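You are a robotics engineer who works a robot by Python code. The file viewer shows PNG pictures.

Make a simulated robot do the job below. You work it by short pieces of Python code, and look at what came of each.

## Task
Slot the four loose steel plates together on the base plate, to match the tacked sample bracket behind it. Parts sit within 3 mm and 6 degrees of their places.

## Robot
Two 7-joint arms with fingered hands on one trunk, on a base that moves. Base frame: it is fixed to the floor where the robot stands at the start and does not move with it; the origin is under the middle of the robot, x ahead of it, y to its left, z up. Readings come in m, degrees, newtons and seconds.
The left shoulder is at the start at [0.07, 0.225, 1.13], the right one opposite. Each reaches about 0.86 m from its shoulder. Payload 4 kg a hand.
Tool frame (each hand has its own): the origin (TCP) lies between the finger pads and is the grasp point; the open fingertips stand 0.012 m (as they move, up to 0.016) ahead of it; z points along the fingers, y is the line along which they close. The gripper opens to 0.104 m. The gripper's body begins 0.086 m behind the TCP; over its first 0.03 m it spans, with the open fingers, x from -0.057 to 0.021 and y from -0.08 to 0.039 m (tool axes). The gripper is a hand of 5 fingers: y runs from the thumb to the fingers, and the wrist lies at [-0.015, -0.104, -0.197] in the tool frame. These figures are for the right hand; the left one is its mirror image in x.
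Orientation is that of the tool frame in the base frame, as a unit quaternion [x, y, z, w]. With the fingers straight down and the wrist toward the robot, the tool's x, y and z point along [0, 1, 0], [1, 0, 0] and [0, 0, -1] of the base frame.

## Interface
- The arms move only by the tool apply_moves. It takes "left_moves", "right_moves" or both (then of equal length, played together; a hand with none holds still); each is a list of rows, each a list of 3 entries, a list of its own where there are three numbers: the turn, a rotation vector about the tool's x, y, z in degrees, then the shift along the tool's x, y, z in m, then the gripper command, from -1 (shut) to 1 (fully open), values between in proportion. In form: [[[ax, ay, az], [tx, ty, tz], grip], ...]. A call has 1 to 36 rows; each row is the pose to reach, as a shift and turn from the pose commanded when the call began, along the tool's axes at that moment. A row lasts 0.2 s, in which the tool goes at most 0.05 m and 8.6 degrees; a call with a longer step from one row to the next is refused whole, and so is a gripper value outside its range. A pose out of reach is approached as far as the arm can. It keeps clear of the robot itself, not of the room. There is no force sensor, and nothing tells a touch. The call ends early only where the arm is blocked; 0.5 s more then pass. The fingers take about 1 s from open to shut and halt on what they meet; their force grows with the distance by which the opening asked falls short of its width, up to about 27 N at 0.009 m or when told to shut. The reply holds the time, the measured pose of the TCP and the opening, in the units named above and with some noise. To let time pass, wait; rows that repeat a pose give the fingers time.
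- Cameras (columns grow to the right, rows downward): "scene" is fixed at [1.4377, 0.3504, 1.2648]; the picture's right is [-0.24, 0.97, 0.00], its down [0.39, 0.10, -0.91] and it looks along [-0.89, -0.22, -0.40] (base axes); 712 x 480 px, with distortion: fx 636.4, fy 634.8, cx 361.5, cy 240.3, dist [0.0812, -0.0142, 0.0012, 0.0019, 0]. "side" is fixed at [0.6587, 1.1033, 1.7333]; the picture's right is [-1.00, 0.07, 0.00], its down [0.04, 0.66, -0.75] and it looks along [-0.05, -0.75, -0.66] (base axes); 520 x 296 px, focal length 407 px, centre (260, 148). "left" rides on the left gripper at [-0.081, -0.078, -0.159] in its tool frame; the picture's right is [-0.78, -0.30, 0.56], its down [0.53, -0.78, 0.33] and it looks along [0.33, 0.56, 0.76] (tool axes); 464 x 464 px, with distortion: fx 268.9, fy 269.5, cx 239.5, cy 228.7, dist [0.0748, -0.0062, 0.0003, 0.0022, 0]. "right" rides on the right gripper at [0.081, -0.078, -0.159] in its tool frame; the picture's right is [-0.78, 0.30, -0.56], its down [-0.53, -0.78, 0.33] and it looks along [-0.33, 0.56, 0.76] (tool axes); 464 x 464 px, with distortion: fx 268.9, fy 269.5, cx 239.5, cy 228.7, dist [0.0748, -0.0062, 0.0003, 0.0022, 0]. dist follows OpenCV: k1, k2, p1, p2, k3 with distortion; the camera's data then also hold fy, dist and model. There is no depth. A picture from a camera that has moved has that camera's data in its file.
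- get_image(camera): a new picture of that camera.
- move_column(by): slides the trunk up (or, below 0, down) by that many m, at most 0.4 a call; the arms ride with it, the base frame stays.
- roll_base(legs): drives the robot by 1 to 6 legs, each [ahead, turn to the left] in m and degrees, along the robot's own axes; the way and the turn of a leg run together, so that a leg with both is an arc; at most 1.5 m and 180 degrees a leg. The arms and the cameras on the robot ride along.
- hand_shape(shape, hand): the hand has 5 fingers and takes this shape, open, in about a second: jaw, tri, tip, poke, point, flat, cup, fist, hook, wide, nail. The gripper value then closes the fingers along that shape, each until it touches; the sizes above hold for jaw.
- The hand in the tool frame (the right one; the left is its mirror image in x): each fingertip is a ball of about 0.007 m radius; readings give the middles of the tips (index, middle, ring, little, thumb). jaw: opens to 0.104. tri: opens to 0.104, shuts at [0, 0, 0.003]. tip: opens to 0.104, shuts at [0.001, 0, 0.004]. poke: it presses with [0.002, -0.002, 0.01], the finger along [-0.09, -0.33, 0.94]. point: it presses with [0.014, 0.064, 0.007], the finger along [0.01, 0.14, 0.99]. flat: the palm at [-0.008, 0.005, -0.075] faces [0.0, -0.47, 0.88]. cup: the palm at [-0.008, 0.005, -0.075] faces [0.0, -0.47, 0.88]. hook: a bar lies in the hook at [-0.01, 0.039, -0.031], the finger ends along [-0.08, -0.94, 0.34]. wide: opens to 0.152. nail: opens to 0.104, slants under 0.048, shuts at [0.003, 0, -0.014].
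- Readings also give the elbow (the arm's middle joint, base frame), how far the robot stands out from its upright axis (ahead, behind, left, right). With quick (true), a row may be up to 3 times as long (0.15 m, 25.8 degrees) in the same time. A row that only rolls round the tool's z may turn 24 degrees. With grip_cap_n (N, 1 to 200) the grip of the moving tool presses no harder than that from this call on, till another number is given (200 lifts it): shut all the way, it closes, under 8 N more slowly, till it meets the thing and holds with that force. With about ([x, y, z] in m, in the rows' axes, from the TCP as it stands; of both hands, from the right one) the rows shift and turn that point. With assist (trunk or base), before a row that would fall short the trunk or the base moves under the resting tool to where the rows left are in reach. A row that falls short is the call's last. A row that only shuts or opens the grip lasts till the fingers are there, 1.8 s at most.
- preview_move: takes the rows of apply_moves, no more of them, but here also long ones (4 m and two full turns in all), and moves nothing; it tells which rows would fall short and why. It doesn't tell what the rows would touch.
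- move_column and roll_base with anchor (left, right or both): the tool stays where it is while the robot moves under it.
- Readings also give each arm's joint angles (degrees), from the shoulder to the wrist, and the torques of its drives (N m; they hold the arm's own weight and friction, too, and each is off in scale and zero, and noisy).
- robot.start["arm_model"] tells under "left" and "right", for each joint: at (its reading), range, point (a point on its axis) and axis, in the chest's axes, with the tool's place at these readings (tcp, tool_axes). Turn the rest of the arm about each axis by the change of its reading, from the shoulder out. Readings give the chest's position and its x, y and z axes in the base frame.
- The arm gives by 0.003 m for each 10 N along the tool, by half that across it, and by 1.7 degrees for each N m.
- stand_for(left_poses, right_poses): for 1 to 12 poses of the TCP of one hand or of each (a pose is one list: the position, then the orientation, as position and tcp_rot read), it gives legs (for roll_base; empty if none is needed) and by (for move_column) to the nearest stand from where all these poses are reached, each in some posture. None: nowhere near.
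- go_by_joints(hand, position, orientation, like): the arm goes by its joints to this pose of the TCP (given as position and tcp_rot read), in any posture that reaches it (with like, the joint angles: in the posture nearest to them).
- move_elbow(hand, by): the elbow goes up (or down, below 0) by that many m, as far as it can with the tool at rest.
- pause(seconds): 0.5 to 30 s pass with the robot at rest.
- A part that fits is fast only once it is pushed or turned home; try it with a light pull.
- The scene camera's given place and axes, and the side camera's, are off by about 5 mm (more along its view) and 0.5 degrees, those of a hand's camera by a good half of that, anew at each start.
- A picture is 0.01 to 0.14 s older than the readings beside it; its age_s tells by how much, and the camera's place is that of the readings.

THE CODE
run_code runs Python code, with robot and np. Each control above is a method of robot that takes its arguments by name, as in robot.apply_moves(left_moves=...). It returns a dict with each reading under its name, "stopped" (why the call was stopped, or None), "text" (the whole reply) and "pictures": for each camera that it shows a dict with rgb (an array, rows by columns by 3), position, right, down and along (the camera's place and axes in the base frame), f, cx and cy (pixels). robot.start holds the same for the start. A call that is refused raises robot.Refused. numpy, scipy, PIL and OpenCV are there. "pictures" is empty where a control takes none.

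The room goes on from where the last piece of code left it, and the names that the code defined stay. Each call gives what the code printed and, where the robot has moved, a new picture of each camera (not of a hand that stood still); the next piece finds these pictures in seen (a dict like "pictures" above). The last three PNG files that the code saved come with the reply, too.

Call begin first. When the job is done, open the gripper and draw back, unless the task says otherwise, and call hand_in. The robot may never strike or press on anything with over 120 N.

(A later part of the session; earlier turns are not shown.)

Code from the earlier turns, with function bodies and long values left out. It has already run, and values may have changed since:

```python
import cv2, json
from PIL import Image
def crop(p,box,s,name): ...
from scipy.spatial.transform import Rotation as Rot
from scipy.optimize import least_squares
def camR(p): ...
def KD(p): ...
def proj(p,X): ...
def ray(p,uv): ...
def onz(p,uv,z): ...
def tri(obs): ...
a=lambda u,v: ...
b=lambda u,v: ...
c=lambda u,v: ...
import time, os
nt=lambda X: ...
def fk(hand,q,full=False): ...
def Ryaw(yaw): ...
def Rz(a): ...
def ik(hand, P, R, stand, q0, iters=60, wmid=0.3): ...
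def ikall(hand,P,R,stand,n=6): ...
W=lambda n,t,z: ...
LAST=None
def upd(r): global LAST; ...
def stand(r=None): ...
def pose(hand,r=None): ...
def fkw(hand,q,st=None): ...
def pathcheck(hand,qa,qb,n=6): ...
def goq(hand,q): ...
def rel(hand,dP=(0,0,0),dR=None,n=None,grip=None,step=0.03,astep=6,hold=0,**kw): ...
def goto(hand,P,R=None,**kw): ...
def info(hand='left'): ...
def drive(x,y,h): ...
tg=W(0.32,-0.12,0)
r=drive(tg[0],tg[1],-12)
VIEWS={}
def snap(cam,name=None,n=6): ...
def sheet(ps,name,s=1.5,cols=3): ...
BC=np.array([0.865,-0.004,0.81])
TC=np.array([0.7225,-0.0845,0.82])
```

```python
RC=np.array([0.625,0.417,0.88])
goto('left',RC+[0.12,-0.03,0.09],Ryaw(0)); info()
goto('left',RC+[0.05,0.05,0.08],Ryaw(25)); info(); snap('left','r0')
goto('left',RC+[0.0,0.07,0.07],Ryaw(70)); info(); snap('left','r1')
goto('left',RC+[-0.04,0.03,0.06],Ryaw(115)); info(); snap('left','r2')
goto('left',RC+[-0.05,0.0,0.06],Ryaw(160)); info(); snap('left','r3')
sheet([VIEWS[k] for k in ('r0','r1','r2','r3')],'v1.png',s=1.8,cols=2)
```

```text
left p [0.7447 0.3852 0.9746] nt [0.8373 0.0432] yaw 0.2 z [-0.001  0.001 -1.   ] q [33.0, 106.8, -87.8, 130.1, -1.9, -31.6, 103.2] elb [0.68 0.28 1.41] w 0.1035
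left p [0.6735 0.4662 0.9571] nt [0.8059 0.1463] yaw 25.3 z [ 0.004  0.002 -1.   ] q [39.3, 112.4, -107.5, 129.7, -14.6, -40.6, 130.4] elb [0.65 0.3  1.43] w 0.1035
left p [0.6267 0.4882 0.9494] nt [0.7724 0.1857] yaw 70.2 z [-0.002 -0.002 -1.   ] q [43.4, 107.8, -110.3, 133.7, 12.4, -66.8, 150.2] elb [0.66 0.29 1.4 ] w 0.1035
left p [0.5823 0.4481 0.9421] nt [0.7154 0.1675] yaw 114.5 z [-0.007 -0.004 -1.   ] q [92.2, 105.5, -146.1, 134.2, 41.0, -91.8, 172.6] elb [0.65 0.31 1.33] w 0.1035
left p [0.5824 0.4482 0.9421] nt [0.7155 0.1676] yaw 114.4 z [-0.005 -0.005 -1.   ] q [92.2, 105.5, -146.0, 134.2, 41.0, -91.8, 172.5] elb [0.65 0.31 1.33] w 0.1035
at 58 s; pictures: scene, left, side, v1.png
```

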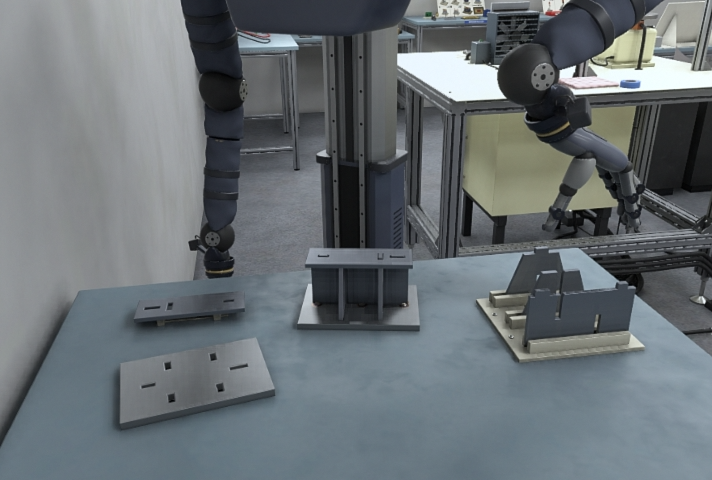

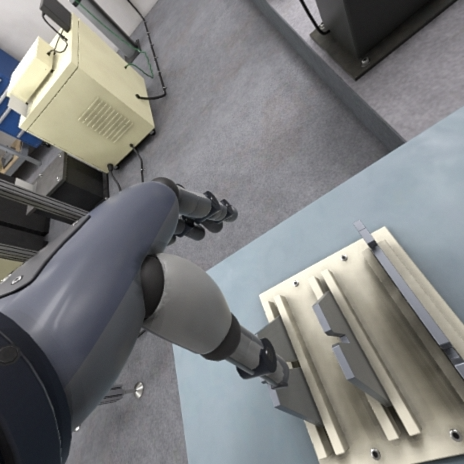

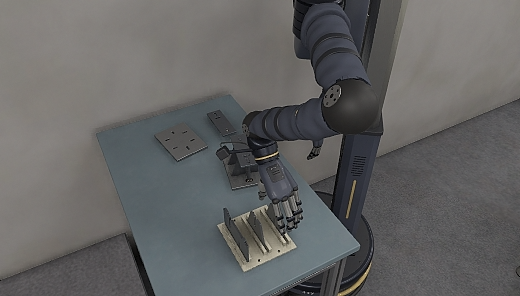

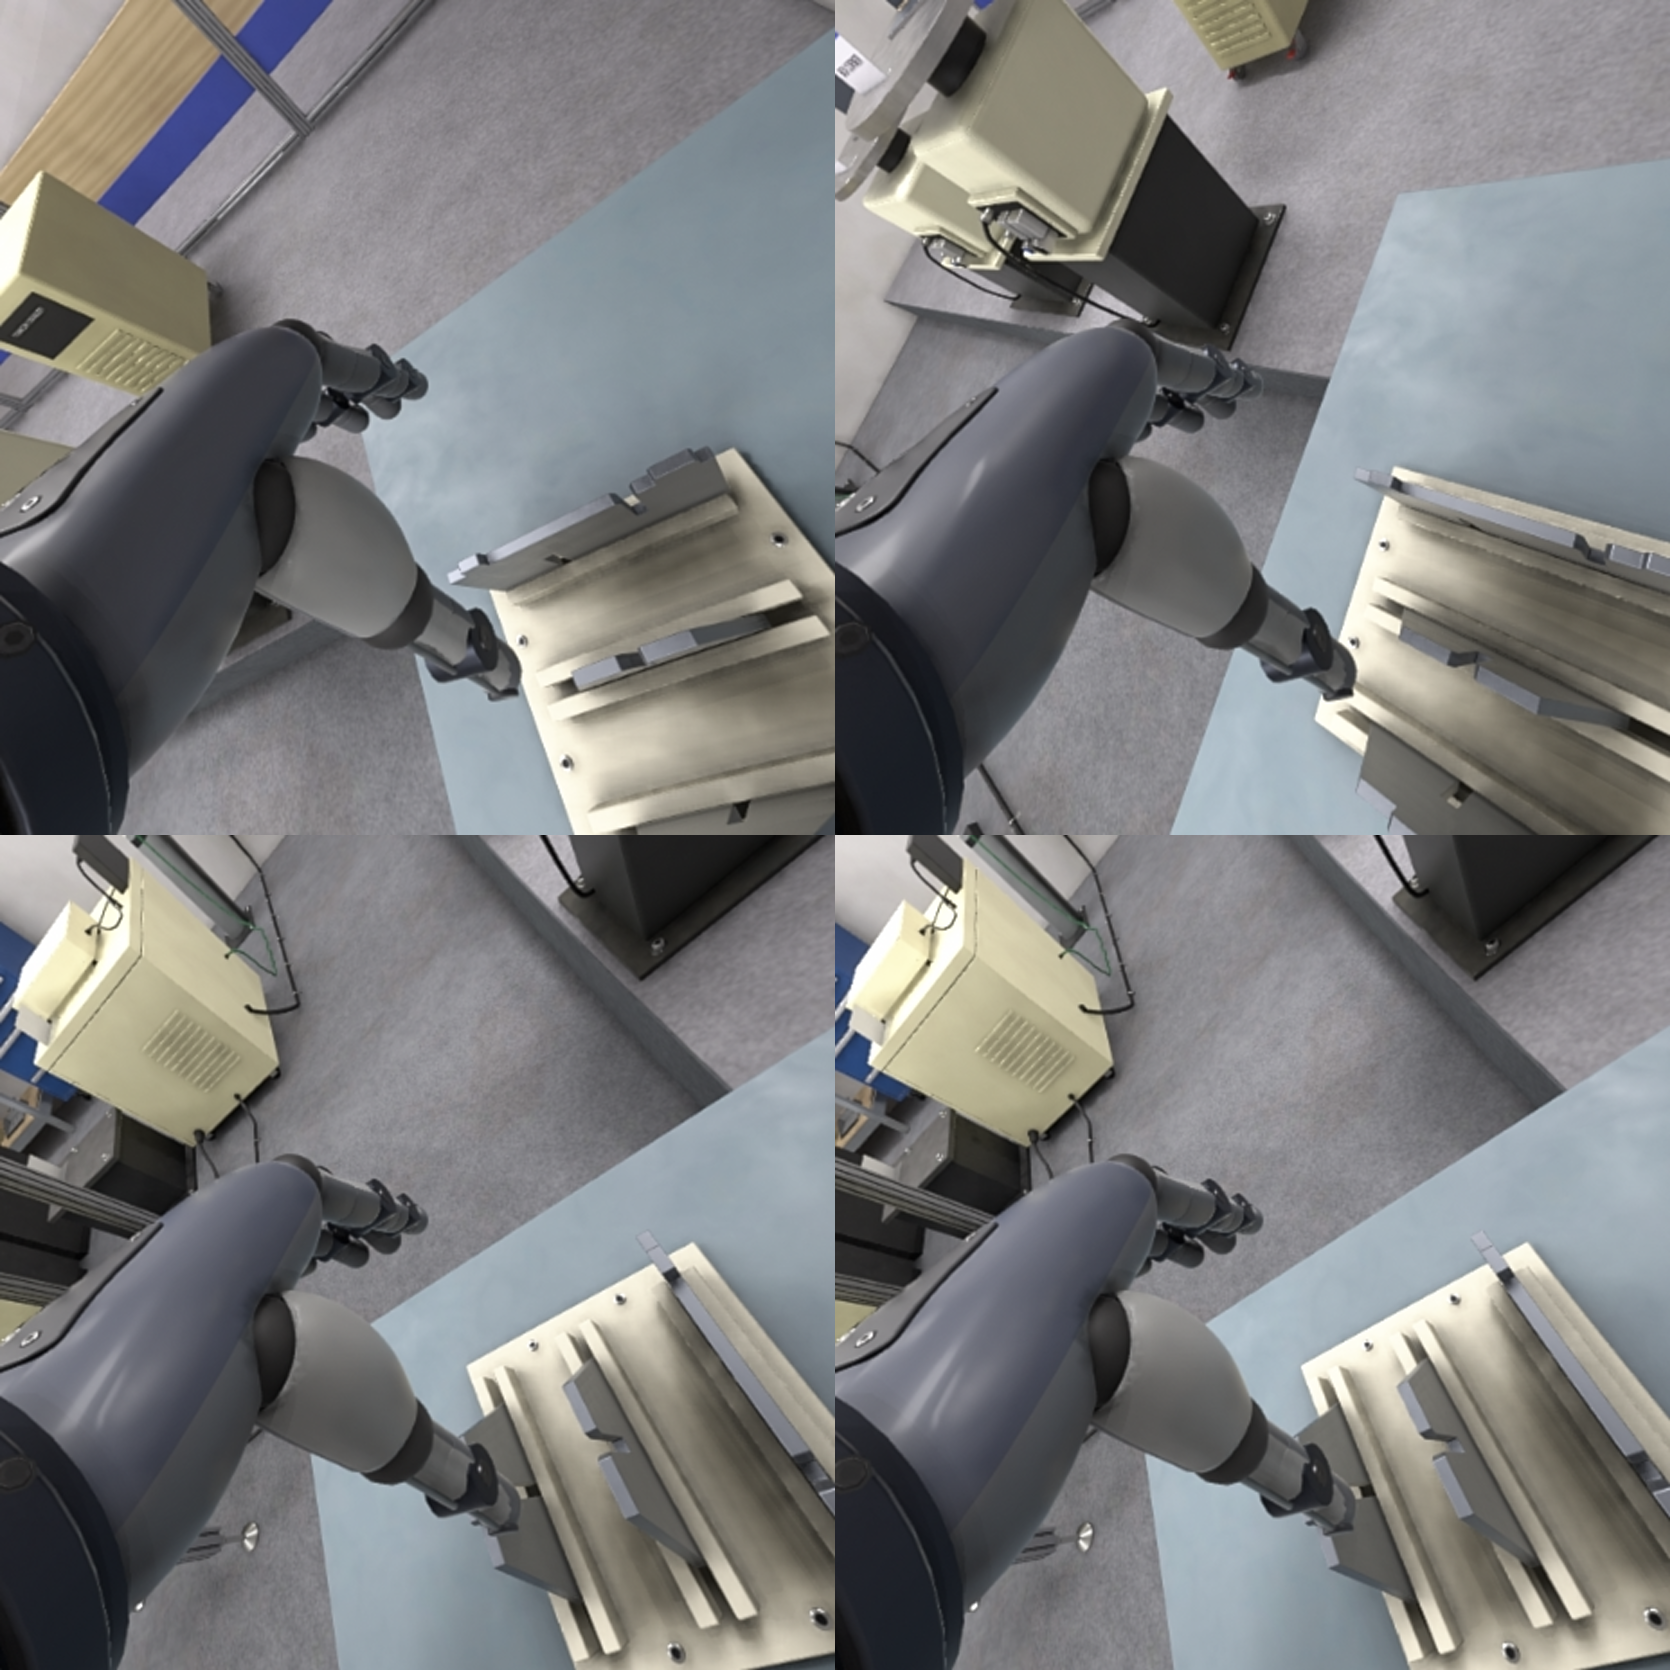

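```python
goto('left',RC+[0.0,0.0,0.08],Ryaw(60)); info(); snap('left','r3')
goto('left',RC+[-0.02,0.02,0.06],Ryaw(20)); info(); snap('left','r4')
goto('left',RC+[0.04,0.09,0.06],Ryaw(-25)); info(); snap('left','r5')
snap('scene','sc0',12); snap('side','sd0',12)
NIMG=[10]
def save(arr):
    NIMG[0]+=1; n='p%d.png'%NIMG[0]; Image.fromarray(np.clip(arr,0,255).astype('uint8')).save(n); return n
def zoom(p,box,s,gam=1.0):
    x0,y0,x1,y1=box; M=np.array([[s,0,-x0*s+(s-1)/2],[0,s,-y0*s+(s-1)/2]],float)
    im=cv2.warpAffine(p['rgb'].astype(np.float32),M,(int((x1-x0)*s),int((y1-y0)*s)),flags=cv2.INTER_CUBIC)
    return 255*(np.clip(im,0,255)/255)**gam
save(np.hstack([zoom(VIEWS[k],(200,150,464,464),2.4) for k in ('r3','r4','r5')]))
save(np.hstack([zoom(VIEWS['b3'],(290,280,390,380),8),zoom(VIEWS['b4'],(320,270,420,370),8)]))
```

```text
left p [0.6244 0.4182 0.9592] nt [0.7414 0.1229] yaw 60.0 z [-0.004  0.001 -1.   ] q [62.2, 104.7, -128.6, 142.9, 4.8, -78.2, 143.7] elb [0.66 0.3  1.37] w 0.1035
left p [0.6069 0.4384 0.9395] nt [0.7338 0.1485] yaw 20.0 z [ 0.007 -0.    -1.   ] q [47.4, 113.4, -128.7, 133.2, -35.6, -45.5, 136.9] elb [0.63 0.3  1.42] w 0.1035
left p [0.6625 0.5056 0.9408] nt [0.8122 0.1868] yaw -25.1 z [-0.002 -0.001 -1.   ] q [96.3, 132.8, -130.3, 106.0, -67.2, 30.9, 118.6] elb [0.5  0.33 1.31] w 0.1035
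at 65 s; pictures: scene, left, side, p11.png, p12.png
```

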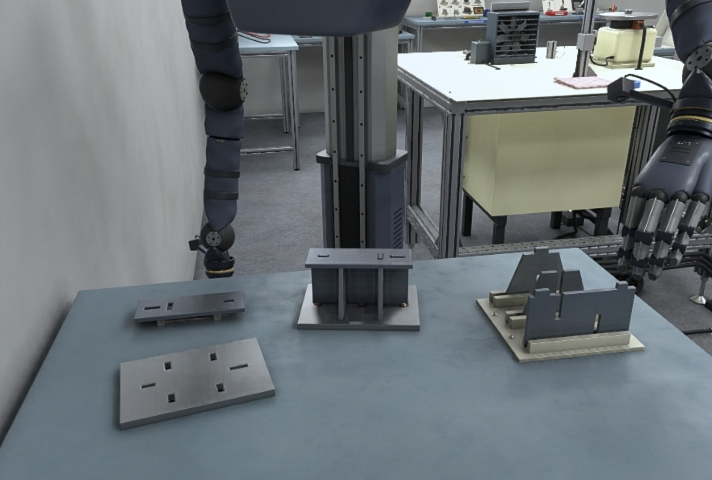

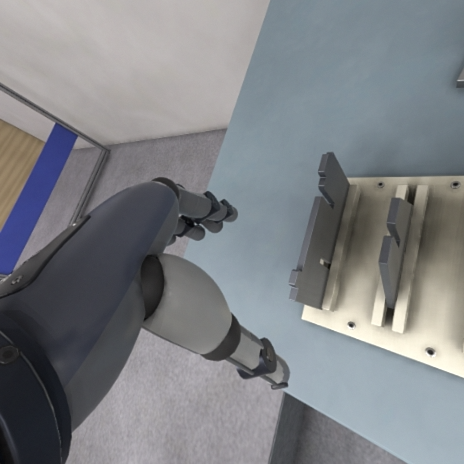

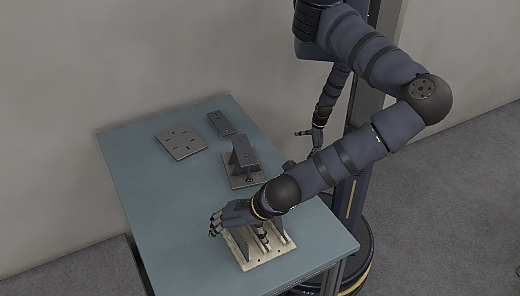

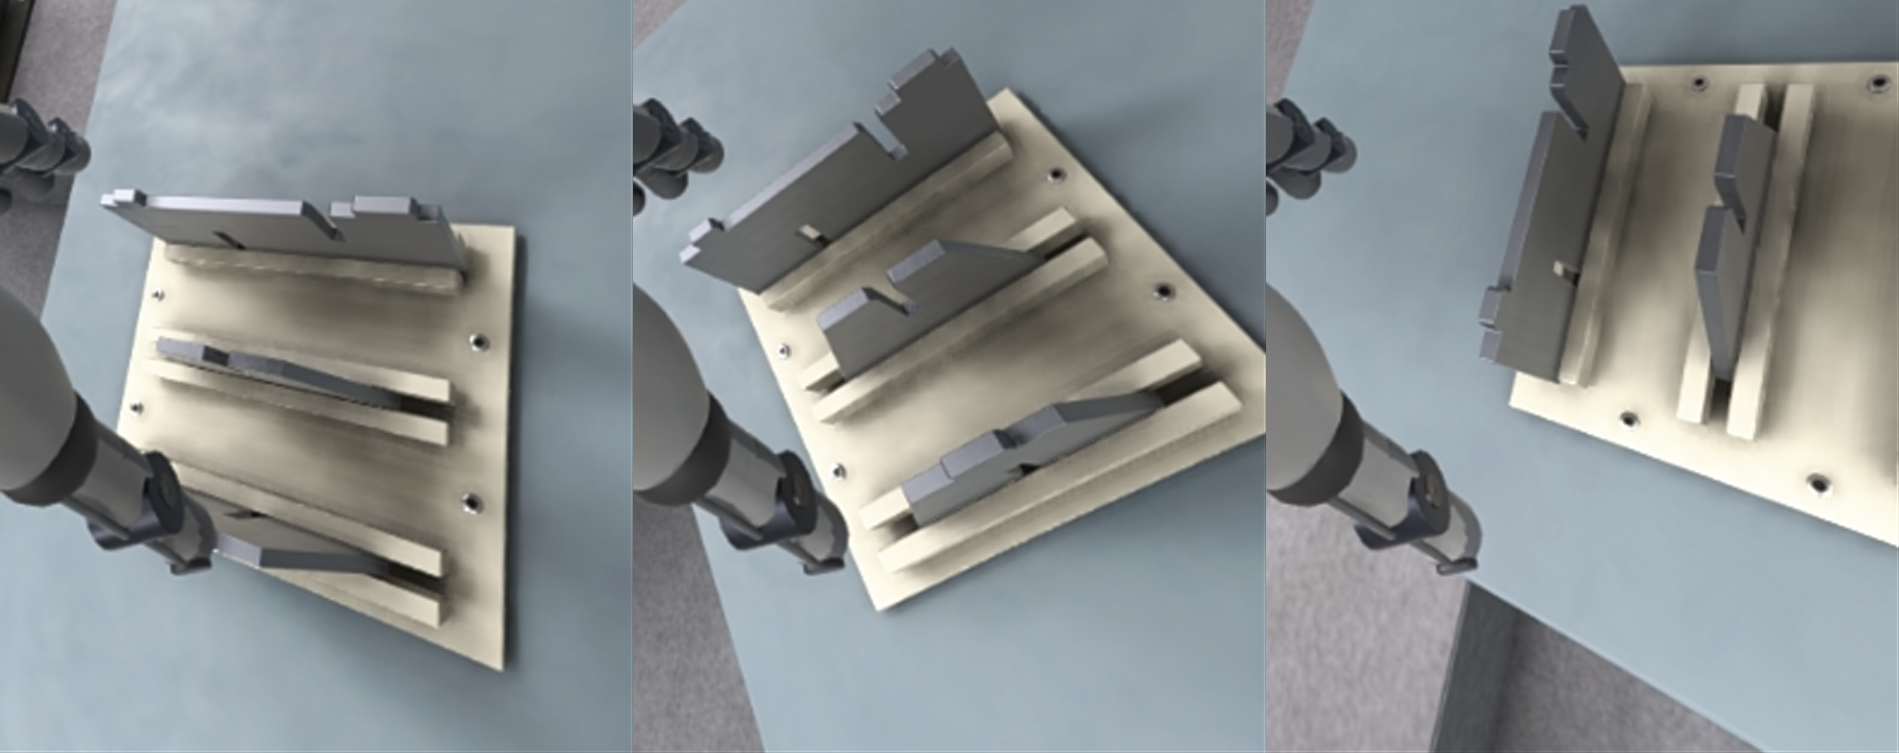

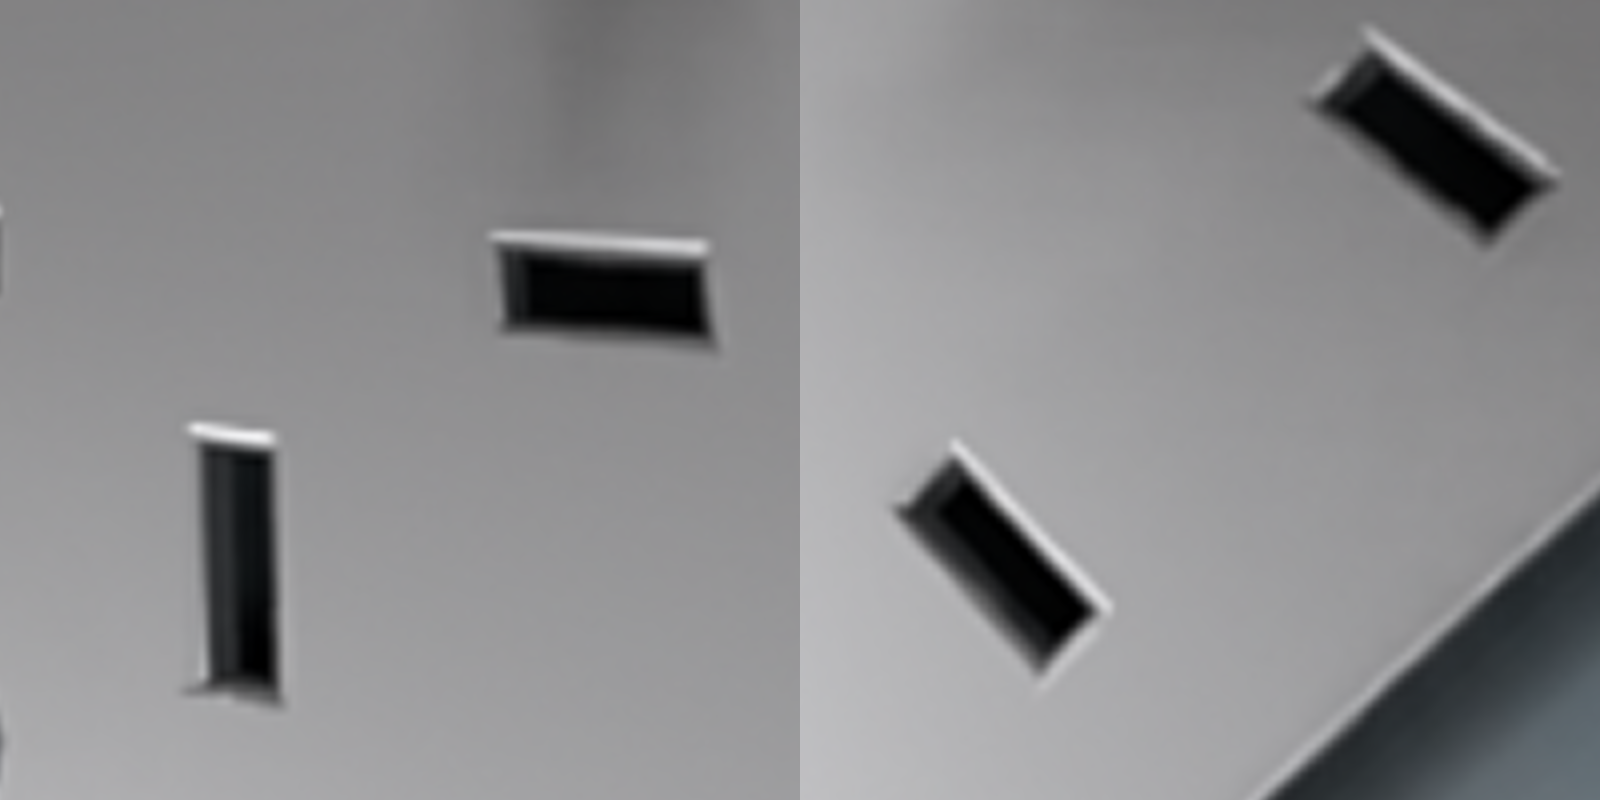

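```python
def rect(p,O,U,V,ur,vr,s=4000):
    us=np.arange(ur[0],ur[1],1/s); vs=np.arange(vr[1],vr[0],-1/s)
    uu,vv=np.meshgrid(us,vs); X=O+uu.reshape(-1,1)*U+vv.reshape(-1,1)*V
    uv=proj(p,X).astype(np.float32).reshape(len(vs),len(us),2)
    return cv2.remap(p['rgb'].astype(np.float32),uv[...,0],uv[...,1],cv2.INTER_CUBIC)
def grid(im,ur,vr,s=4000,d=0.01):
    im=np.clip(im,0,255).astype('uint8').copy(); ov=im.copy()
    for u in np.arange(np.ceil(ur[0]/d)*d,ur[1],d):
        x=int(round((u-ur[0])*s)); cv2.line(ov,(x,0),(x,im.shape[0]),(255,255,0) if abs(u)>1e-6 else (255,0,0),1)
    for v in np.arange(np.ceil(vr[0]/d)*d,vr[1],d):
        y=int(round((vr[1]-v)*s)); cv2.line(ov,(0,y),(im.shape[1],y),(255,255,0) if abs(v)>1e-6 else (255,0,0),1)
    return cv2.addWeighted(im,0.7,ov,0.3,0)
Rb=Rz(123.5); ur=(-0.1,0.1);vr=(-0.07,0.07)
ims=[grid(rect(VIEWS[k],BC,Rb[:,0],Rb[:,1],ur,vr,3200),ur,vr,3200) for k in ('b0','b1','b2','b3','b4','sc0')]
save(np.vstack([np.hstack(ims[:3]),np.hstack(ims[3:])]))
```

```text
at 65 s; pictures: p13.png
```

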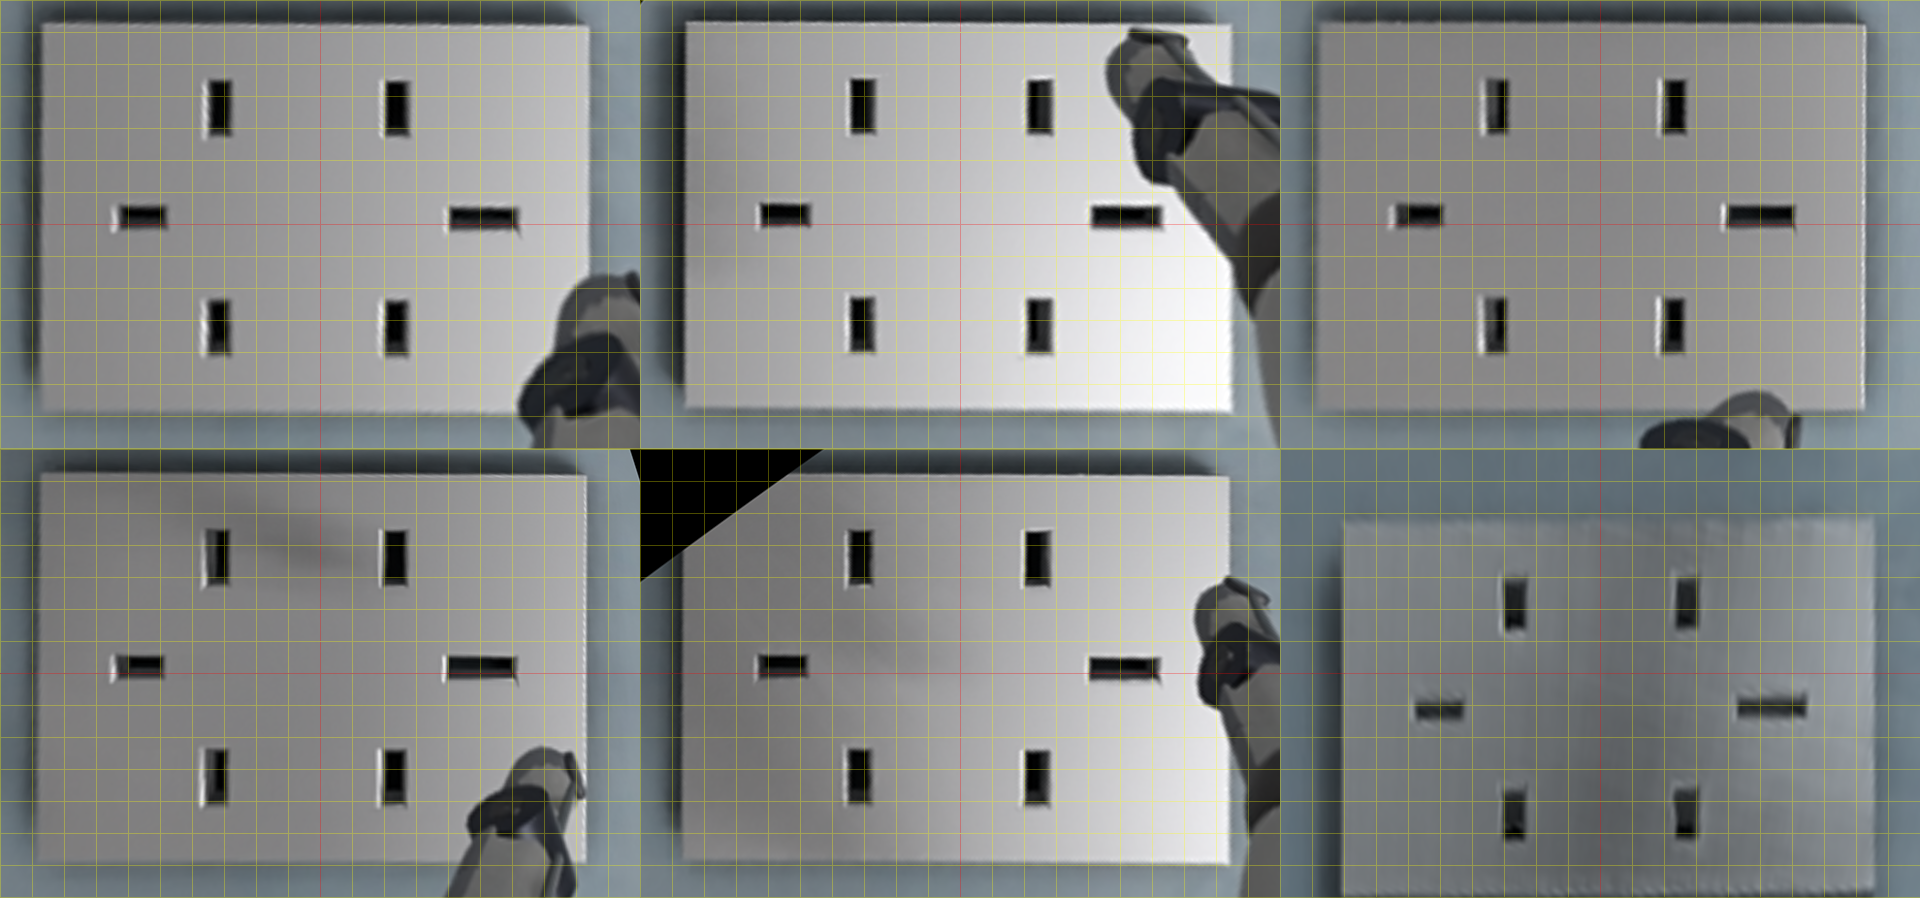

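```python
from scipy.ndimage import map_coordinates, gaussian_filter1d
def rv2m(v): return Rot.from_rotvec(v).as_matrix()
def corr(p,c):
    """camera with a correction c = (shift, turn) in its own axes"""
    R=camR(p); U,_,Vt=np.linalg.svd(R); R=U@Vt
    q=dict(p); q['position']=p['position']+R.T@c[:3]; R2=rv2m(c[3:]).T@R
    q['right'],q['down'],q['along']=R2; return q
def rectp(cx,cy,w,h): return np.array([[cx-w/2,cy-h/2],[cx+w/2,cy-h/2],[cx+w/2,cy+h/2],[cx-w/2,cy+h/2]])
def inpoly(pts,poly):
    x,y=pts[:,0:1],pts[:,1:2]; a=poly; b=np.roll(poly,-1,0)
    with np.errstate(all='ignore'):
        c=((a[:,1]>y)!=(b[:,1]>y))&(x<(b[:,0]-a[:,0])*(y-a[:,1])/(b[:,1]-a[:,1])+a[:,0])
    return c.sum(1)%2==1
class Plate:
    """outline (ccw) in local xy, local z from z0 to z1; holes are ccw too"""
    def __init__(s,out,z0,z1,R,t,holes=(),hd=0.0,fit=True): s.out=np.array(out,float);s.z0=z0;s.z1=z1;s.R=R;s.t=np.array(t,float);s.holes=list(holes);s.hd=hd;s.fit=fit
    def edges(s):
        A=[];B=[];N1=[];N2=[]
        for k,poly in enumerate([s.out]+[h[::-1] for h in s.holes]):
            nx=np.roll(poly,-1,0); d=nx-poly; n=np.c_[d[:,1],-d[:,0],np.zeros(len(d))]; n/=np.linalg.norm(n,axis=1)[:,None]
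            m=len(poly); o=np.ones((m,1)); up=np.tile([0,0,1.],(m,1))
            z1=s.z1-(s.hd if k else 0)
            A.append(np.c_[poly,o*z1]);B.append(np.c_[nx,o*z1]);N1.append(up);N2.append(n)
            if k==0:
                A.append(np.c_[poly,o*s.z0]);B.append(np.c_[nx,o*s.z0]);N1.append(-up);N2.append(n)
                A.append(np.c_[poly,o*s.z0]);B.append(np.c_[poly,o*s.z1]);N1.append(np.roll(n,1,0));N2.append(n)
        A,B,N1,N2=map(np.vstack,(A,B,N1,N2))
        return A@s.R.T+s.t,B@s.R.T+s.t,N1@s.R.T,N2@s.R.T
    def blocks(s,X,C,own=False,grow=0.0):
        x=(X-s.t)@s.R; c=(C-s.t)@s.R; d=c-x; L=np.linalg.norm(d,axis=1); out=np.zeros(len(X),bool)
        z1=s.z1-(s.hd if own else 0)
        for z in np.linspace(s.z0+1e-4,z1-1e-4,7):
            with np.errstate(all='ignore'): lam=(z-x[:,2])/d[:,2]
            q=x[:,:2]+lam[:,None]*d[:,:2]; ok=(lam*L>0.0012)&(lam<1)&inpoly(q,s.out)
            for h in s.holes: ok&=~inpoly(q,h)
            out|=ok
        return out
def samples(p,parts,sp=2.0,mask=None):
    C=p['position']; H,Wd=p['rgb'].shape[:2]; res={}
    for name,pl in parts.items():
        if not pl.fit: continue
        A,B,N1,N2=pl.edges(); v=C-(A+B)/2; v/=np.linalg.norm(v,axis=1)[:,None]
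        f1=(N1*v).sum(1);f2=(N2*v).sum(1)
        ok=((f1>0)|(f2>0))&(((A-C)@p['along'])>0.05)&(((B-C)@p['along'])>0.05)
        ok&=((A-C)@p['along']/np.linalg.norm(A-C,axis=1)>0.5)&((B-C)@p['along']/np.linalg.norm(B-C,axis=1)>0.5)
        Lp=np.linalg.norm(proj(p,A)-proj(p,B),axis=1); E=[];T=[]
        for e in np.where(ok&(Lp>3.5))[0]:
            n=max(1,int((Lp[e]-3)/sp)); m=1.5/Lp[e]; E+= [e]*n; T+=list(m+(1-2*m)*(np.arange(n)+.5)/n)
        if not E: continue
        E=np.array(E);T=np.array(T); X=A[E]+T[:,None]*(B[E]-A[E]); uv=proj(p,X)
        vis=(uv[:,0]>5)&(uv[:,0]<Wd-6)&(uv[:,1]>5)&(uv[:,1]<H-6)
        for n2,p2 in parts.items(): vis&=~p2.blocks(X,C,own=(n2==name))
        for mk in p.get('masks',[]): vis&=~inpoly(uv,np.array(mk,float))
        E,T,X,uv=E[vis],T[vis],X[vis],uv[vis]
        if len(E)==0: continue
        d=proj(p,X+1e-3*(B[E]-A[E]))-uv; d/=np.linalg.norm(d,axis=1)[:,None]
        res[name]=dict(E=E,T=T,uv=uv,n=np.c_[d[:,1],-d[:,0]],d=d,sil=((f1>0)!=(f2>0))[E])
    return res
def search(p,sm,rad):
    if 'lin' not in p: p['lin']=np.sqrt(np.clip(p['rgb'].astype(np.float32),1,255))*16
    o=np.arange(-rad-1,rad+1.01,0.25); uv,n,d=sm['uv'],sm['n'],sm['d']; prof=0
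    for a in (-0.7,0,0.7):
        q=uv[:,None]+o[None,:,None]*n[:,None]+a*d[:,None]
        prof=prof+np.stack([map_coordinates(p['lin'][...,c],[q[...,1],q[...,0]],order=1,mode='nearest') for c in range(3)],-1)/3
    g=np.linalg.norm(gaussian_filter1d(prof,1.6,axis=1,order=1,mode='nearest'),axis=2)*4/np.sqrt(3)
    pk=np.zeros_like(g); pk[:,1:-1]=np.where((g[:,1:-1]>=g[:,:-2])&(g[:,1:-1]>g[:,2:]),g[:,1:-1],0); pk[:,np.abs(o)>rad]=0
    i=np.clip((pk*np.exp(-0.5*(o/(0.8*rad))**2)).argmax(1),1,len(o)-2); k=np.arange(len(i)); a,b,c=g[k,i-1],g[k,i],g[k,i+1]
    off=o[i]+0.25*np.clip(0.5*(a-c)/(a-2*b+c-1e-9),-1,1); s=pk[k,i]
    sm['m']=uv+off[:,None]*n; sm['w']=np.clip((s-2)/10,0,1)*np.where(sm['sil'],1,0.6); sm['off']=off
def overlay(p,parts,box,s,pts=False,gam=0.8):
    im=np.ascontiguousarray(np.clip(zoom(p,box,s,gam),0,255).astype('uint8'))
    for name,sm in samples(p,parts,sp=1.0).items():
        for u in sm['uv']: cv2.circle(im,(int(round(((u[0]-box[0])*s+(s-1)/2)*4)),int(round(((u[1]-box[1])*s+(s-1)/2)*4))),4,(255,0,0),-1,cv2.LINE_AA,2)
    return im
def autobox(p,parts,m=10,sq=True):
    uv=np.vstack([proj(p,pl.edges()[0]) for pl in parts]); lo=uv.min(0)-m;hi=uv.max(0)+m
    lo=np.maximum(lo,0);hi=np.minimum(hi,p['rgb'].shape[1::-1]); c=(lo+hi)/2; h=max(hi-lo)/2
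    return (c[0]-h,c[1]-h,c[0]+h,c[1]+h)
def ovsheet(ps,partsl,names,size=600,cols=3,m=10):
    ims=[]
    for p,parts in zip(ps,partsl):
        b=autobox(p,[parts[n] for n in names],m); im=overlay(p,parts,b,size/(b[2]-b[0])); ims.append(cv2.resize(im,(size,size)))
    cols=min(cols,len(ims))
    while len(ims)%cols: ims.append(ims[0]*0)
    return save(np.vstack([np.hstack(ims[i:i+cols]) for i in range(0,len(ims),cols)]))
def fit(par,free,build,rads=(4,3,2,1.5),sp=2.5,verbose=True):
    """par: name->array; free: name->(prior value or None, sigma); build(par)->list of (camera, parts)"""
    par={k:np.array(v,float) for k,v in par.items()}; keys=list(free); sizes=[par[k].size for k in keys]
    x=np.concatenate([par[k].ravel() for k in keys]); sig=np.concatenate([np.ones(par[k].size)*free[k][1] for k in keys])
    x0=np.concatenate([(par[k] if free[k][0] is None else np.ones(par[k].size)*free[k][0]).ravel() for k in keys])
    def unp(x):
        q=dict(par);i=0
        for k,n in zip(keys,sizes): q[k]=x[i:i+n].reshape(par[k].shape);i+=n
        return q
    for rad in rads:
        vs=build(unp(x)); SM=[]
        for p,parts in vs:
            sm=samples(p,parts,sp)
            for s_ in sm.values(): search(p,s_,rad)
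            SM.append(sm)
        def res(x):
            out=[];cache={}
            for (p,parts),sm in zip(build(unp(x)),SM):
                Xs=[]
                for name,s_ in sm.items():
                    if id(parts[name]) not in cache: cache[id(parts[name])]=(parts[name].edges(),parts[name])
                    A,B=cache[id(parts[name])][0][:2]; E=s_['E']; Xs.append(A[E]+s_['T'][:,None]*(B[E]-A[E]))
                if Xs: out.append(((proj(p,np.vstack(Xs))-np.vstack([s_['m'] for s_ in sm.values()]))*np.vstack([s_['n'] for s_ in sm.values()])).sum(1))
            return np.concatenate(out)
        w0=np.concatenate([s_['w'] for sm in SM for s_ in sm.values()])
        r0=res(x); J=np.zeros((len(r0),len(x)))
        for j in range(len(x)):
            xx=x.copy();xx[j]+=1e-5; J[:,j]=(res(xx)-r0)/1e-5
        dx=np.zeros(len(x))
        for it in range(12):
            r=r0+J@dx; w=w0/(1+(r/(0.3*rad))**2)/1.0**2
            Hs=(J*w[:,None]).T@J+np.diag(1/sig**2); dx=np.linalg.solve(Hs,-(J*w[:,None]).T@r0-(x-x0)/sig**2)
        x=x+dx; r=r0+J@dx
    if verbose: print('n',len(r),'wrms %.2f'%np.sqrt((w*r*r).sum()/w.sum()),'inl %.2f'%(w0[np.abs(r)<0.7].sum()/w0.sum()))
    global SD; SD=unp(np.sqrt(np.diag(np.linalg.inv(Hs))))
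    return unp(x)
OPENMASK=[(0,270),(60,228),(110,188),(165,172),(215,186),(244,208),(240,228),(205,246),(185,252),(220,282),(245,322),(275,336),(296,375),(290,394),(265,394),(232,378),(190,358),(140,332),(75,435),(70,464),(0,464)]
for k,p in VIEWS.items():
    if p['cam']=='left': p['masks']=[OPENMASK]
# rough start for the fixed cameras, from corners
Bc=BC+Rb@np.array([-0.002,0.002,0]); cor=[Bc+Rb@np.array([u,v,0]) for u,v in[(-.085,.06),(.085,.06),(.085,-.06),(-.085,-.06)]]
r4=VIEWS['r4'];r3=VIEWS['r3'];r5=VIEWS['r5']
z_=lambda k,u,v:(200+(u-633*k)/2.4-.3,150+v/2.4-.3)
k1=tri([(r3,z_(0,515,226)),(r4,z_(1,1006,88))]);k2=tri([(r4,z_(1,740,290)),(r5,z_(2,1510,405))]);print(k1,k2)
k3=onz(r3,z_(0,504,670),k1[0][2]);k4=onz(r4,z_(1,880,610),k1[0][2]);print(k3,k4)
Xs=np.array(cor+[k3,k1[0],k2[0]])
CAL={'left':np.zeros(6)}
for cam,vk,uv in [('scene','sc0',[a(83,535),a(625,430),a(698,637),a(82,775),b(98,415),b(355,778),b(1108,700)]),('side','sd0',[c(262,195),c(407,338),c(225,425),c(87,272),c(762,690),c(463,812),c(625,1088)])]:
    s=least_squares(lambda x:np.r_[(proj(corr(VIEWS[vk],x),Xs)-np.array(uv)).ravel(),x[:3]/0.007,x[3:]/0.01],np.zeros(6)); CAL[cam]=s.x; print(s.x,s.fun.round(1))
```

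```text
(array([0.7317, 0.3736, 0.8027]), [array([-0.6, -0.4]), array([0.6, 0. ])]) (array([0.6576, 0.5254, 0.8086]), [array([-0.5, -2. ]), array([2.2, 1.7])])
[0.5842 0.3066 0.8027] [0.5141 0.464  0.8027]
[ 0.0016 -0.0064 -0.0048 -0.0002 -0.0066  0.0053] [-0.4 -0.7  0.2 -0.4  0.7  0.1 -0.6 -0.2 -0.   1.4  0.9  2.7 -0.7 -2.8  0.2 -0.9 -0.7 -0.  -0.7  0.5]
[ 0.0028  0.0017 -0.0018 -0.0015 -0.0014 -0.0015] [ 0.1 -0.   0.1 -0.  -0.3 -0.3 -0.3 -0.5 -0.2  0.7 -0.2  0.9  0.8 -0.7  0.4  0.2 -0.3 -0.1 -0.1 -0.1]
at 65 s; pictures: none, as the robot has not moved
```

```python
def flat(v): return Rot.from_euler('z',v[3]).as_matrix(),v[:3]
def mkbase(q):
    d=q['bd']; R,t=flat(q['base'])
    holes=[rectp(u,v,d[2],d[3]) for u in (d[4],d[5]) for v in (-d[6],d[6])]+[rectp(d[7],0,d[8],d[2]),rectp(d[9],0,d[10],d[2])]
    return Plate(rectp(0,0,d[0],d[1]),-d[11],0,R,t,holes,hd=0.001)
def mktop(q,R,t):
    d=q['td']; holes=[rectp(d[3],0,d[4],d[2]),rectp(d[5],0,d[6],d[2]),rectp(d[7],0,d[2],d[8])]
    return Plate(rectp(0,0,d[0],d[1]),-d[9],0,R,t,holes,hd=0.001)
def world(q):
    P={'base':mkbase(q),'top':mktop(q,*flat(q['top']))}
    P['stop']=mktop(q,*flat(q['stop'])); P['stop'].holes=[]
    P['sbase']=Plate(rectp(0,0,*q['bd'][:2]),-q['bd'][11],0,*flat(q['sbase']))
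    P['rack']=Plate(rectp(0,0,*q['rd'][:2]),-q['rd'][2],0,*flat(q['rack']))
    return P
Q={'base':[*Bc,np.radians(123.3)],'bd':[.17,.12,.007,.017,-.0298,.0258,.0343,-.0536,.015,.053,.022,.01],
   'top':[0.7215,-0.0865,0.82,np.radians(294.3)],'td':[.148,.05,.007,-.053,.015,.053,.022,.03,.021,.006],
   'stop':[0.6465,0.143,0.886,np.radians(101.3)],'sbase':[0.6465,0.143,0.81,np.radians(101.3)],
   'rack':[0.622,0.417,0.805,np.radians(114.5)],'rd':[.17,.16,.005],'left':CAL['left'],'scene':CAL['scene'],'side':CAL['side']}
Q={k:np.array(v,float) for k,v in Q.items()}
def cam(k,q=None):
    q=q or Q; p=VIEWS[k]
    if 'lin' not in p: p['lin']=np.sqrt(np.clip(p['rgb'].astype(np.float32),1,255))*16
    return corr(p,q[p['cam']]+q.get('v_'+k,0))
Pw=world(Q)
ims=[]
for k in ('t0','t1','s0','s1','r4','r5'): ims.append(overlay(cam(k),Pw,(200,50,464,464),2))
save(np.vstack([np.hstack(ims[:3]),np.hstack(ims[3:])]))
save(overlay(cam('sc0'),Pw,(100,230,660,440),3.4))
```

```text
at 65 s; pictures: p14.png, p15.png
```

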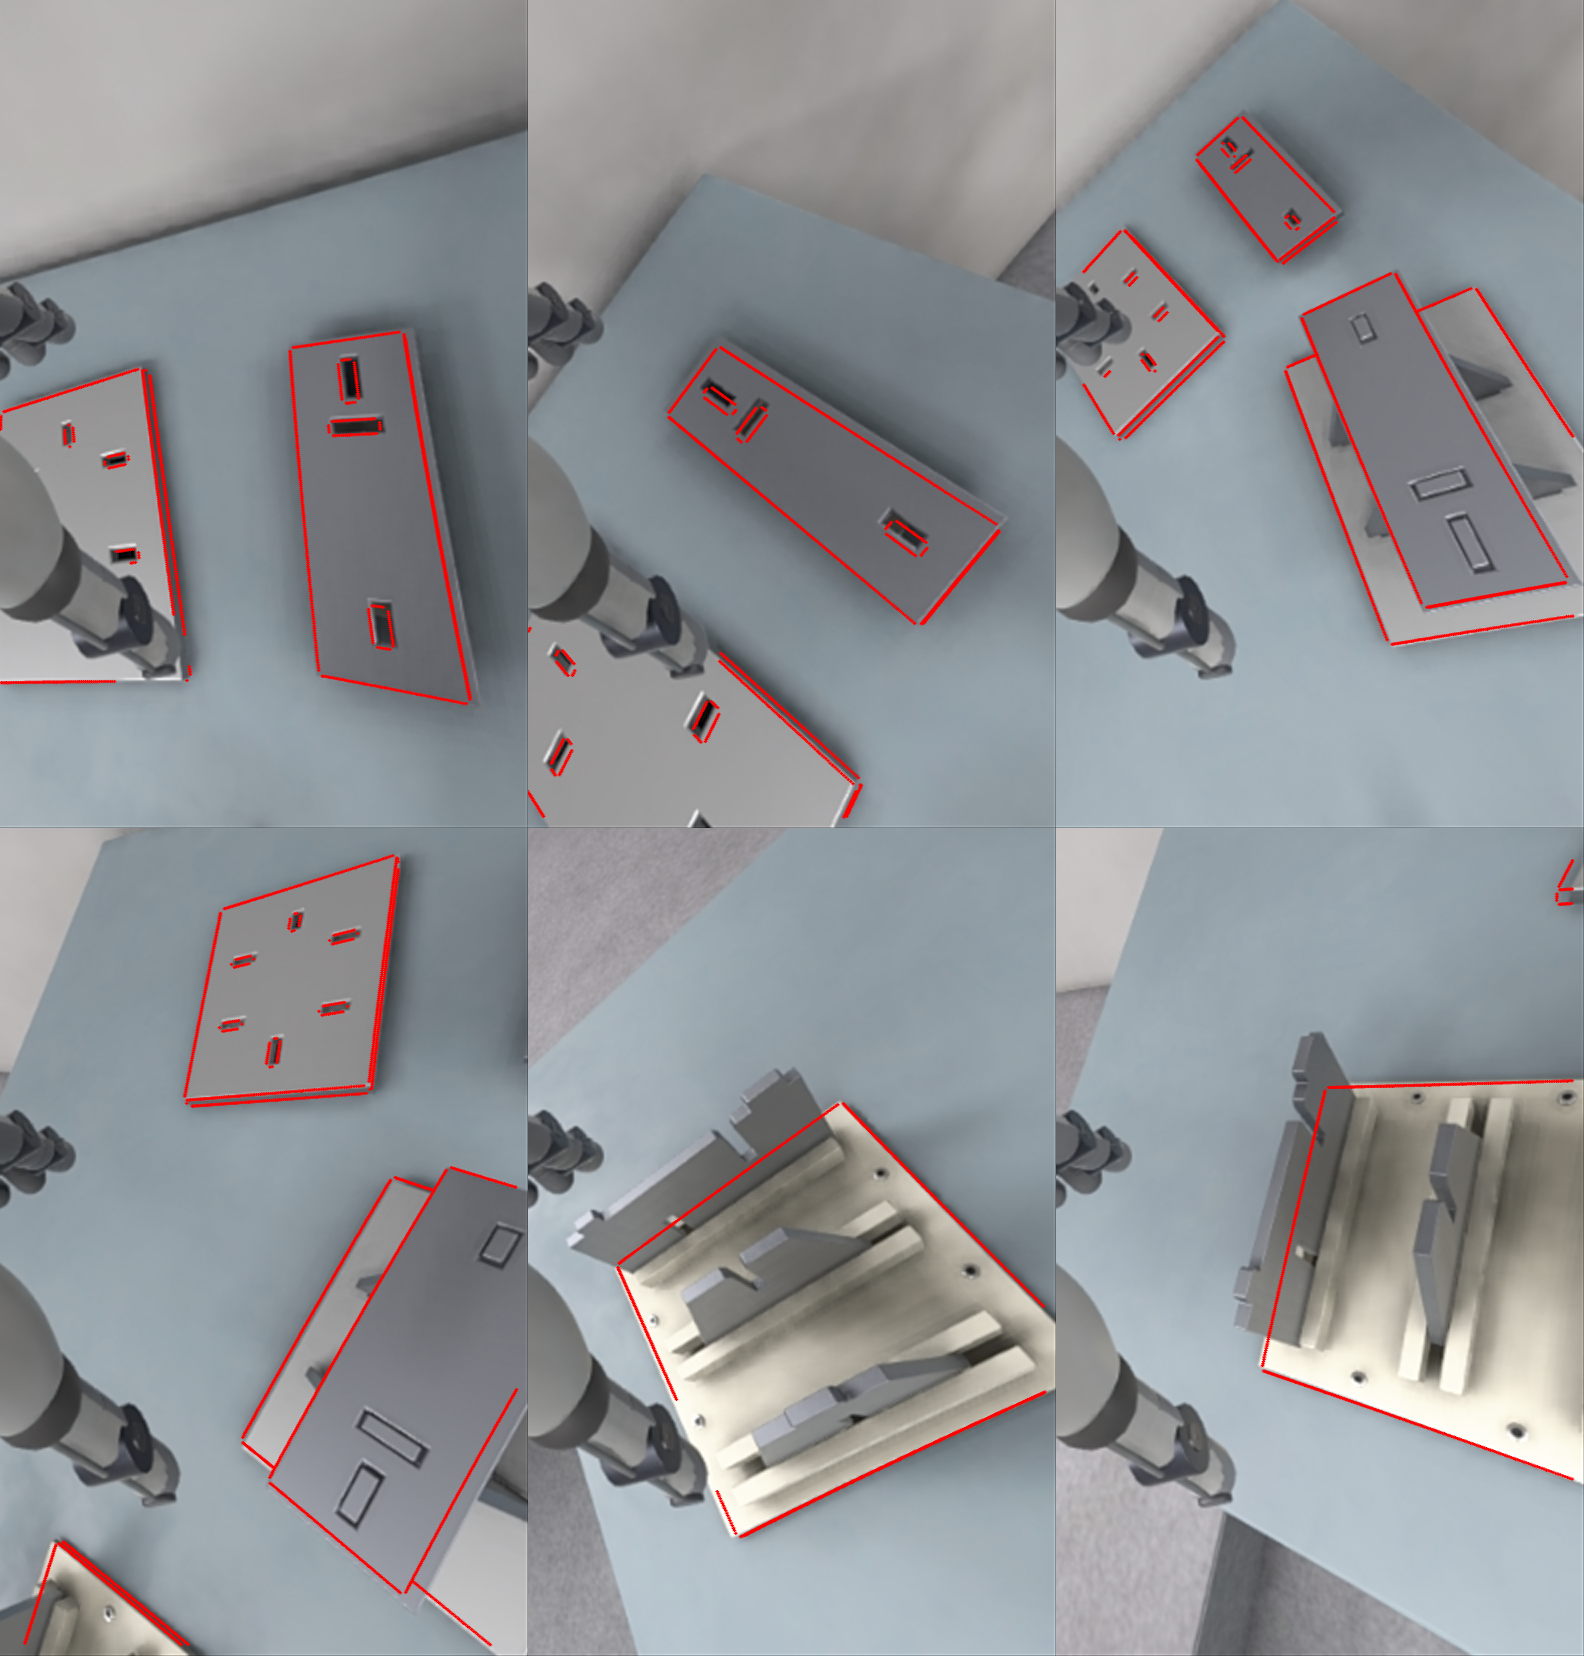

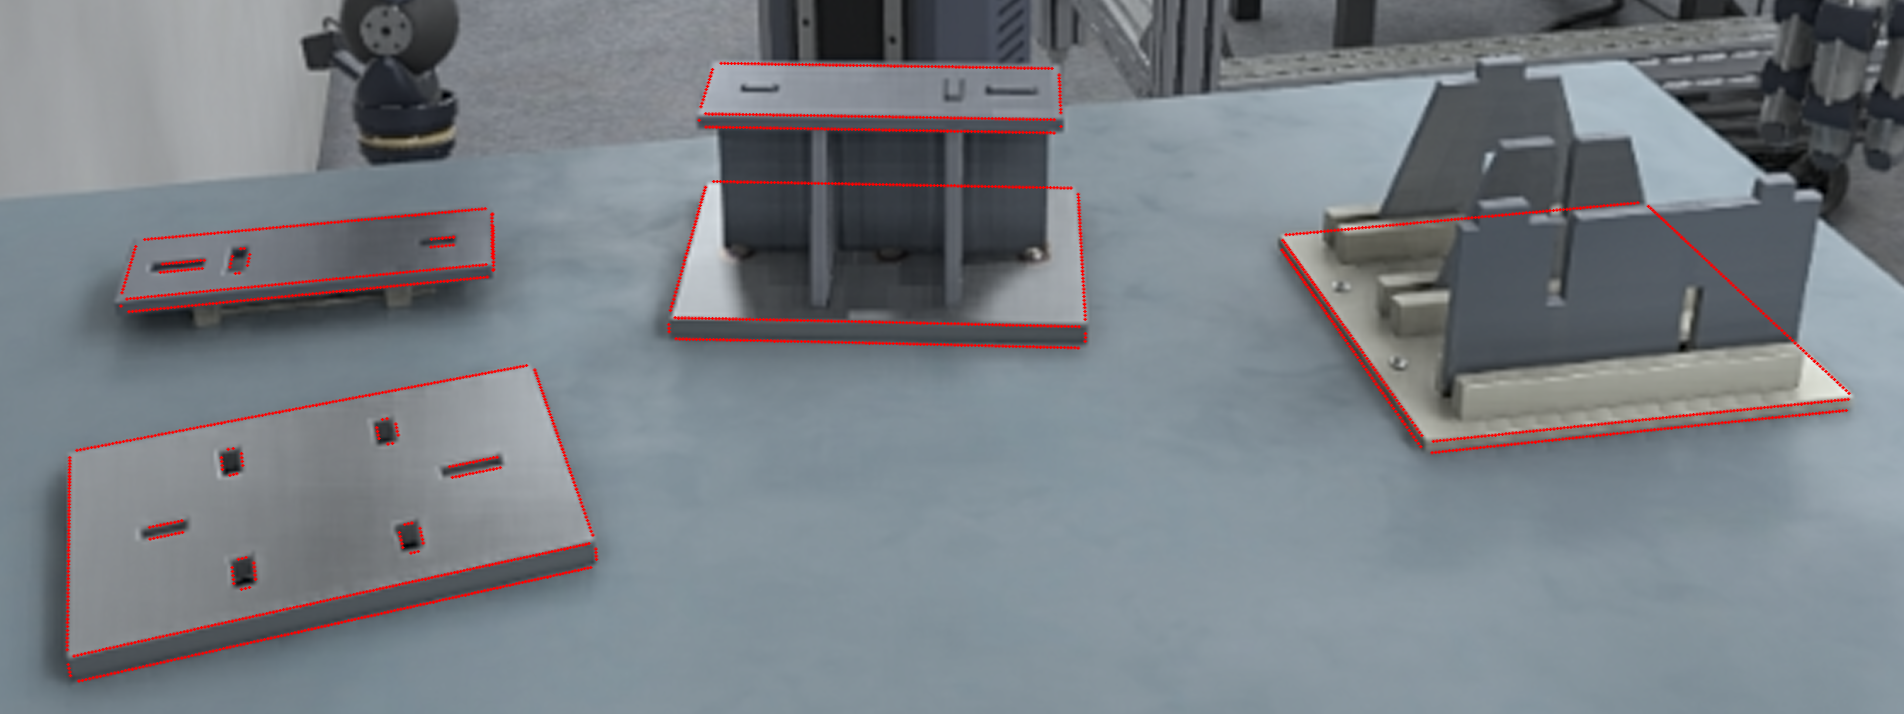

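```python
HV=['b0','b1','b2','b3','b4','t0','t1','s0','s1','r0','r1','r2','r3','r4','r5']
for k in HV: Q['v_'+k]=np.zeros(6)
Q['td'][:2]=[.15,.053]
def build(q):
    P=world(q); return [(cam(k,q),P) for k in HV+['sc0','sd0']]
free={k:(None,0.01) for k in ('base','bd','top','td','stop','sbase','rack','rd')}
free.update(left=(0,[.003]*3+[.006]*3),scene=(0,[.007]*3+[.01]*3),side=(0,[.007]*3+[.01]*3))
for k in HV: free['v_'+k]=(0,[.0003]*3+[.001]*3)
t0=time.time(); Q=fit(Q,free,build,rads=(4,3,2)); print(time.time()-t0)
for k in free: print(k,Q[k]*1000)
```

```text
n 6794 wrms 0.30 inl 0.88
10.376355648040771
base [ 863.4616   -7.1894  809.7309 2156.6332]
bd [170.132  119.8502   6.1354  16.213  -30.0001  25.1472  34.0299 -54.0311  14.3272  52.1675  20.4118   8.7145]
top [ 719.3027  -88.3446  819.6349 5136.2906]
td [149.3222  53.858    6.5179 -52.0032  15.1639  54.3242  20.4088  30.099   20.2239   5.7224]
stop [ 644.5493  142.8722  885.9737 1776.5672]
sbase [ 644.2424  143.1485  808.9749 1778.5603]
rack [ 622.3465  416.5234  805.4595 1995.4304]
rd [170.1649 160.1372   0.0644]
left [-0.3137  0.342   1.5745 -3.1546  5.1927 -6.7975]
scene [ 0.5864 -6.7111 -3.4821 -0.1704 -5.1018  7.2222]
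side [-0.0187 -0.7925  1.3736 -4.2081  1.4727 -2.4717]
v_b0 [-0.004   0.0087  0.0177 -0.0001 -0.1313  0.0731]
v_b1 [ 0.0254 -0.1813  0.2429  0.8946  0.0271 -0.1444]
v_b2 [-0.1171  0.1267  0.2065 -0.1697 -0.6569  0.3221]
v_b3 [ 0.2321  0.1572 -0.2116 -0.6383  0.8755 -0.2575]
v_b4 [ 0.2079  0.2257 -0.4437 -0.8408  0.9009  0.2042]
v_t0 [ 0.0137 -0.1584 -0.3734  0.6798  0.3493  0.6823]
v_t1 [-0.0152  0.4005  0.2426 -1.0674  0.008  -0.094 ]
v_s0 [ 0.1845 -0.2551 -0.0009  0.1653 -0.1459 -0.6643]
v_s1 [-0.196  -0.2691  0.2744  1.116  -0.2625 -0.3411]
v_r0 [-0.0361 -0.0781  0.0379  0.3302 -0.1327 -0.0097]
v_r1 [-0.2651  0.2647 -0.1818 -0.9706 -0.6711  0.9887]
v_r2 [ 0.062  -0.2855 -0.2706  0.5472  0.4371 -0.4826]
v_r3 [-0.2071  0.3301  0.5023 -0.558  -0.7706  0.9142]
v_r4 [ 0.3438 -0.4109  0.1106  1.2094  1.0052 -0.9693]
v_r5 [-0.2317  0.1282 -0.1372 -0.7854 -0.6877 -0.4106]
at 65 s; pictures: none, as the robot has not moved
```

```python
Rr,tr=flat(Q['rack']); U=Rr[:,0]; Vn=Rr[:,1]; Z=np.array([0,0,1.])
sc=cam('sc0'); ur=(-0.085,0.085); vr=(-0.005,0.095)
# groove places from the rectified rail tops
ims=[grid(rect(cam(k),tr+Z*0.015,U,Vn,(-.09,.09),(-.085,.085),3400),(-.09,.09),(-.085,.085),3400) for k in ('r0','r2','r4')]
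save(np.hstack(ims))
ims=[grid(rect(sc,tr+Vn*d,U,Z,ur,vr,5000)*1.4,ur,vr,5000) for d in (-0.058,-0.003,0.052)]
ims.append(grid(rect(cam('r4'),tr+Vn*(-0.052),U,Z,ur,vr,5000)*1.2,ur,vr,5000))
save(np.vstack([np.hstack(ims[:2]),np.hstack(ims[2:])]))
```

```text
at 65 s; pictures: p16.png, p17.png
```

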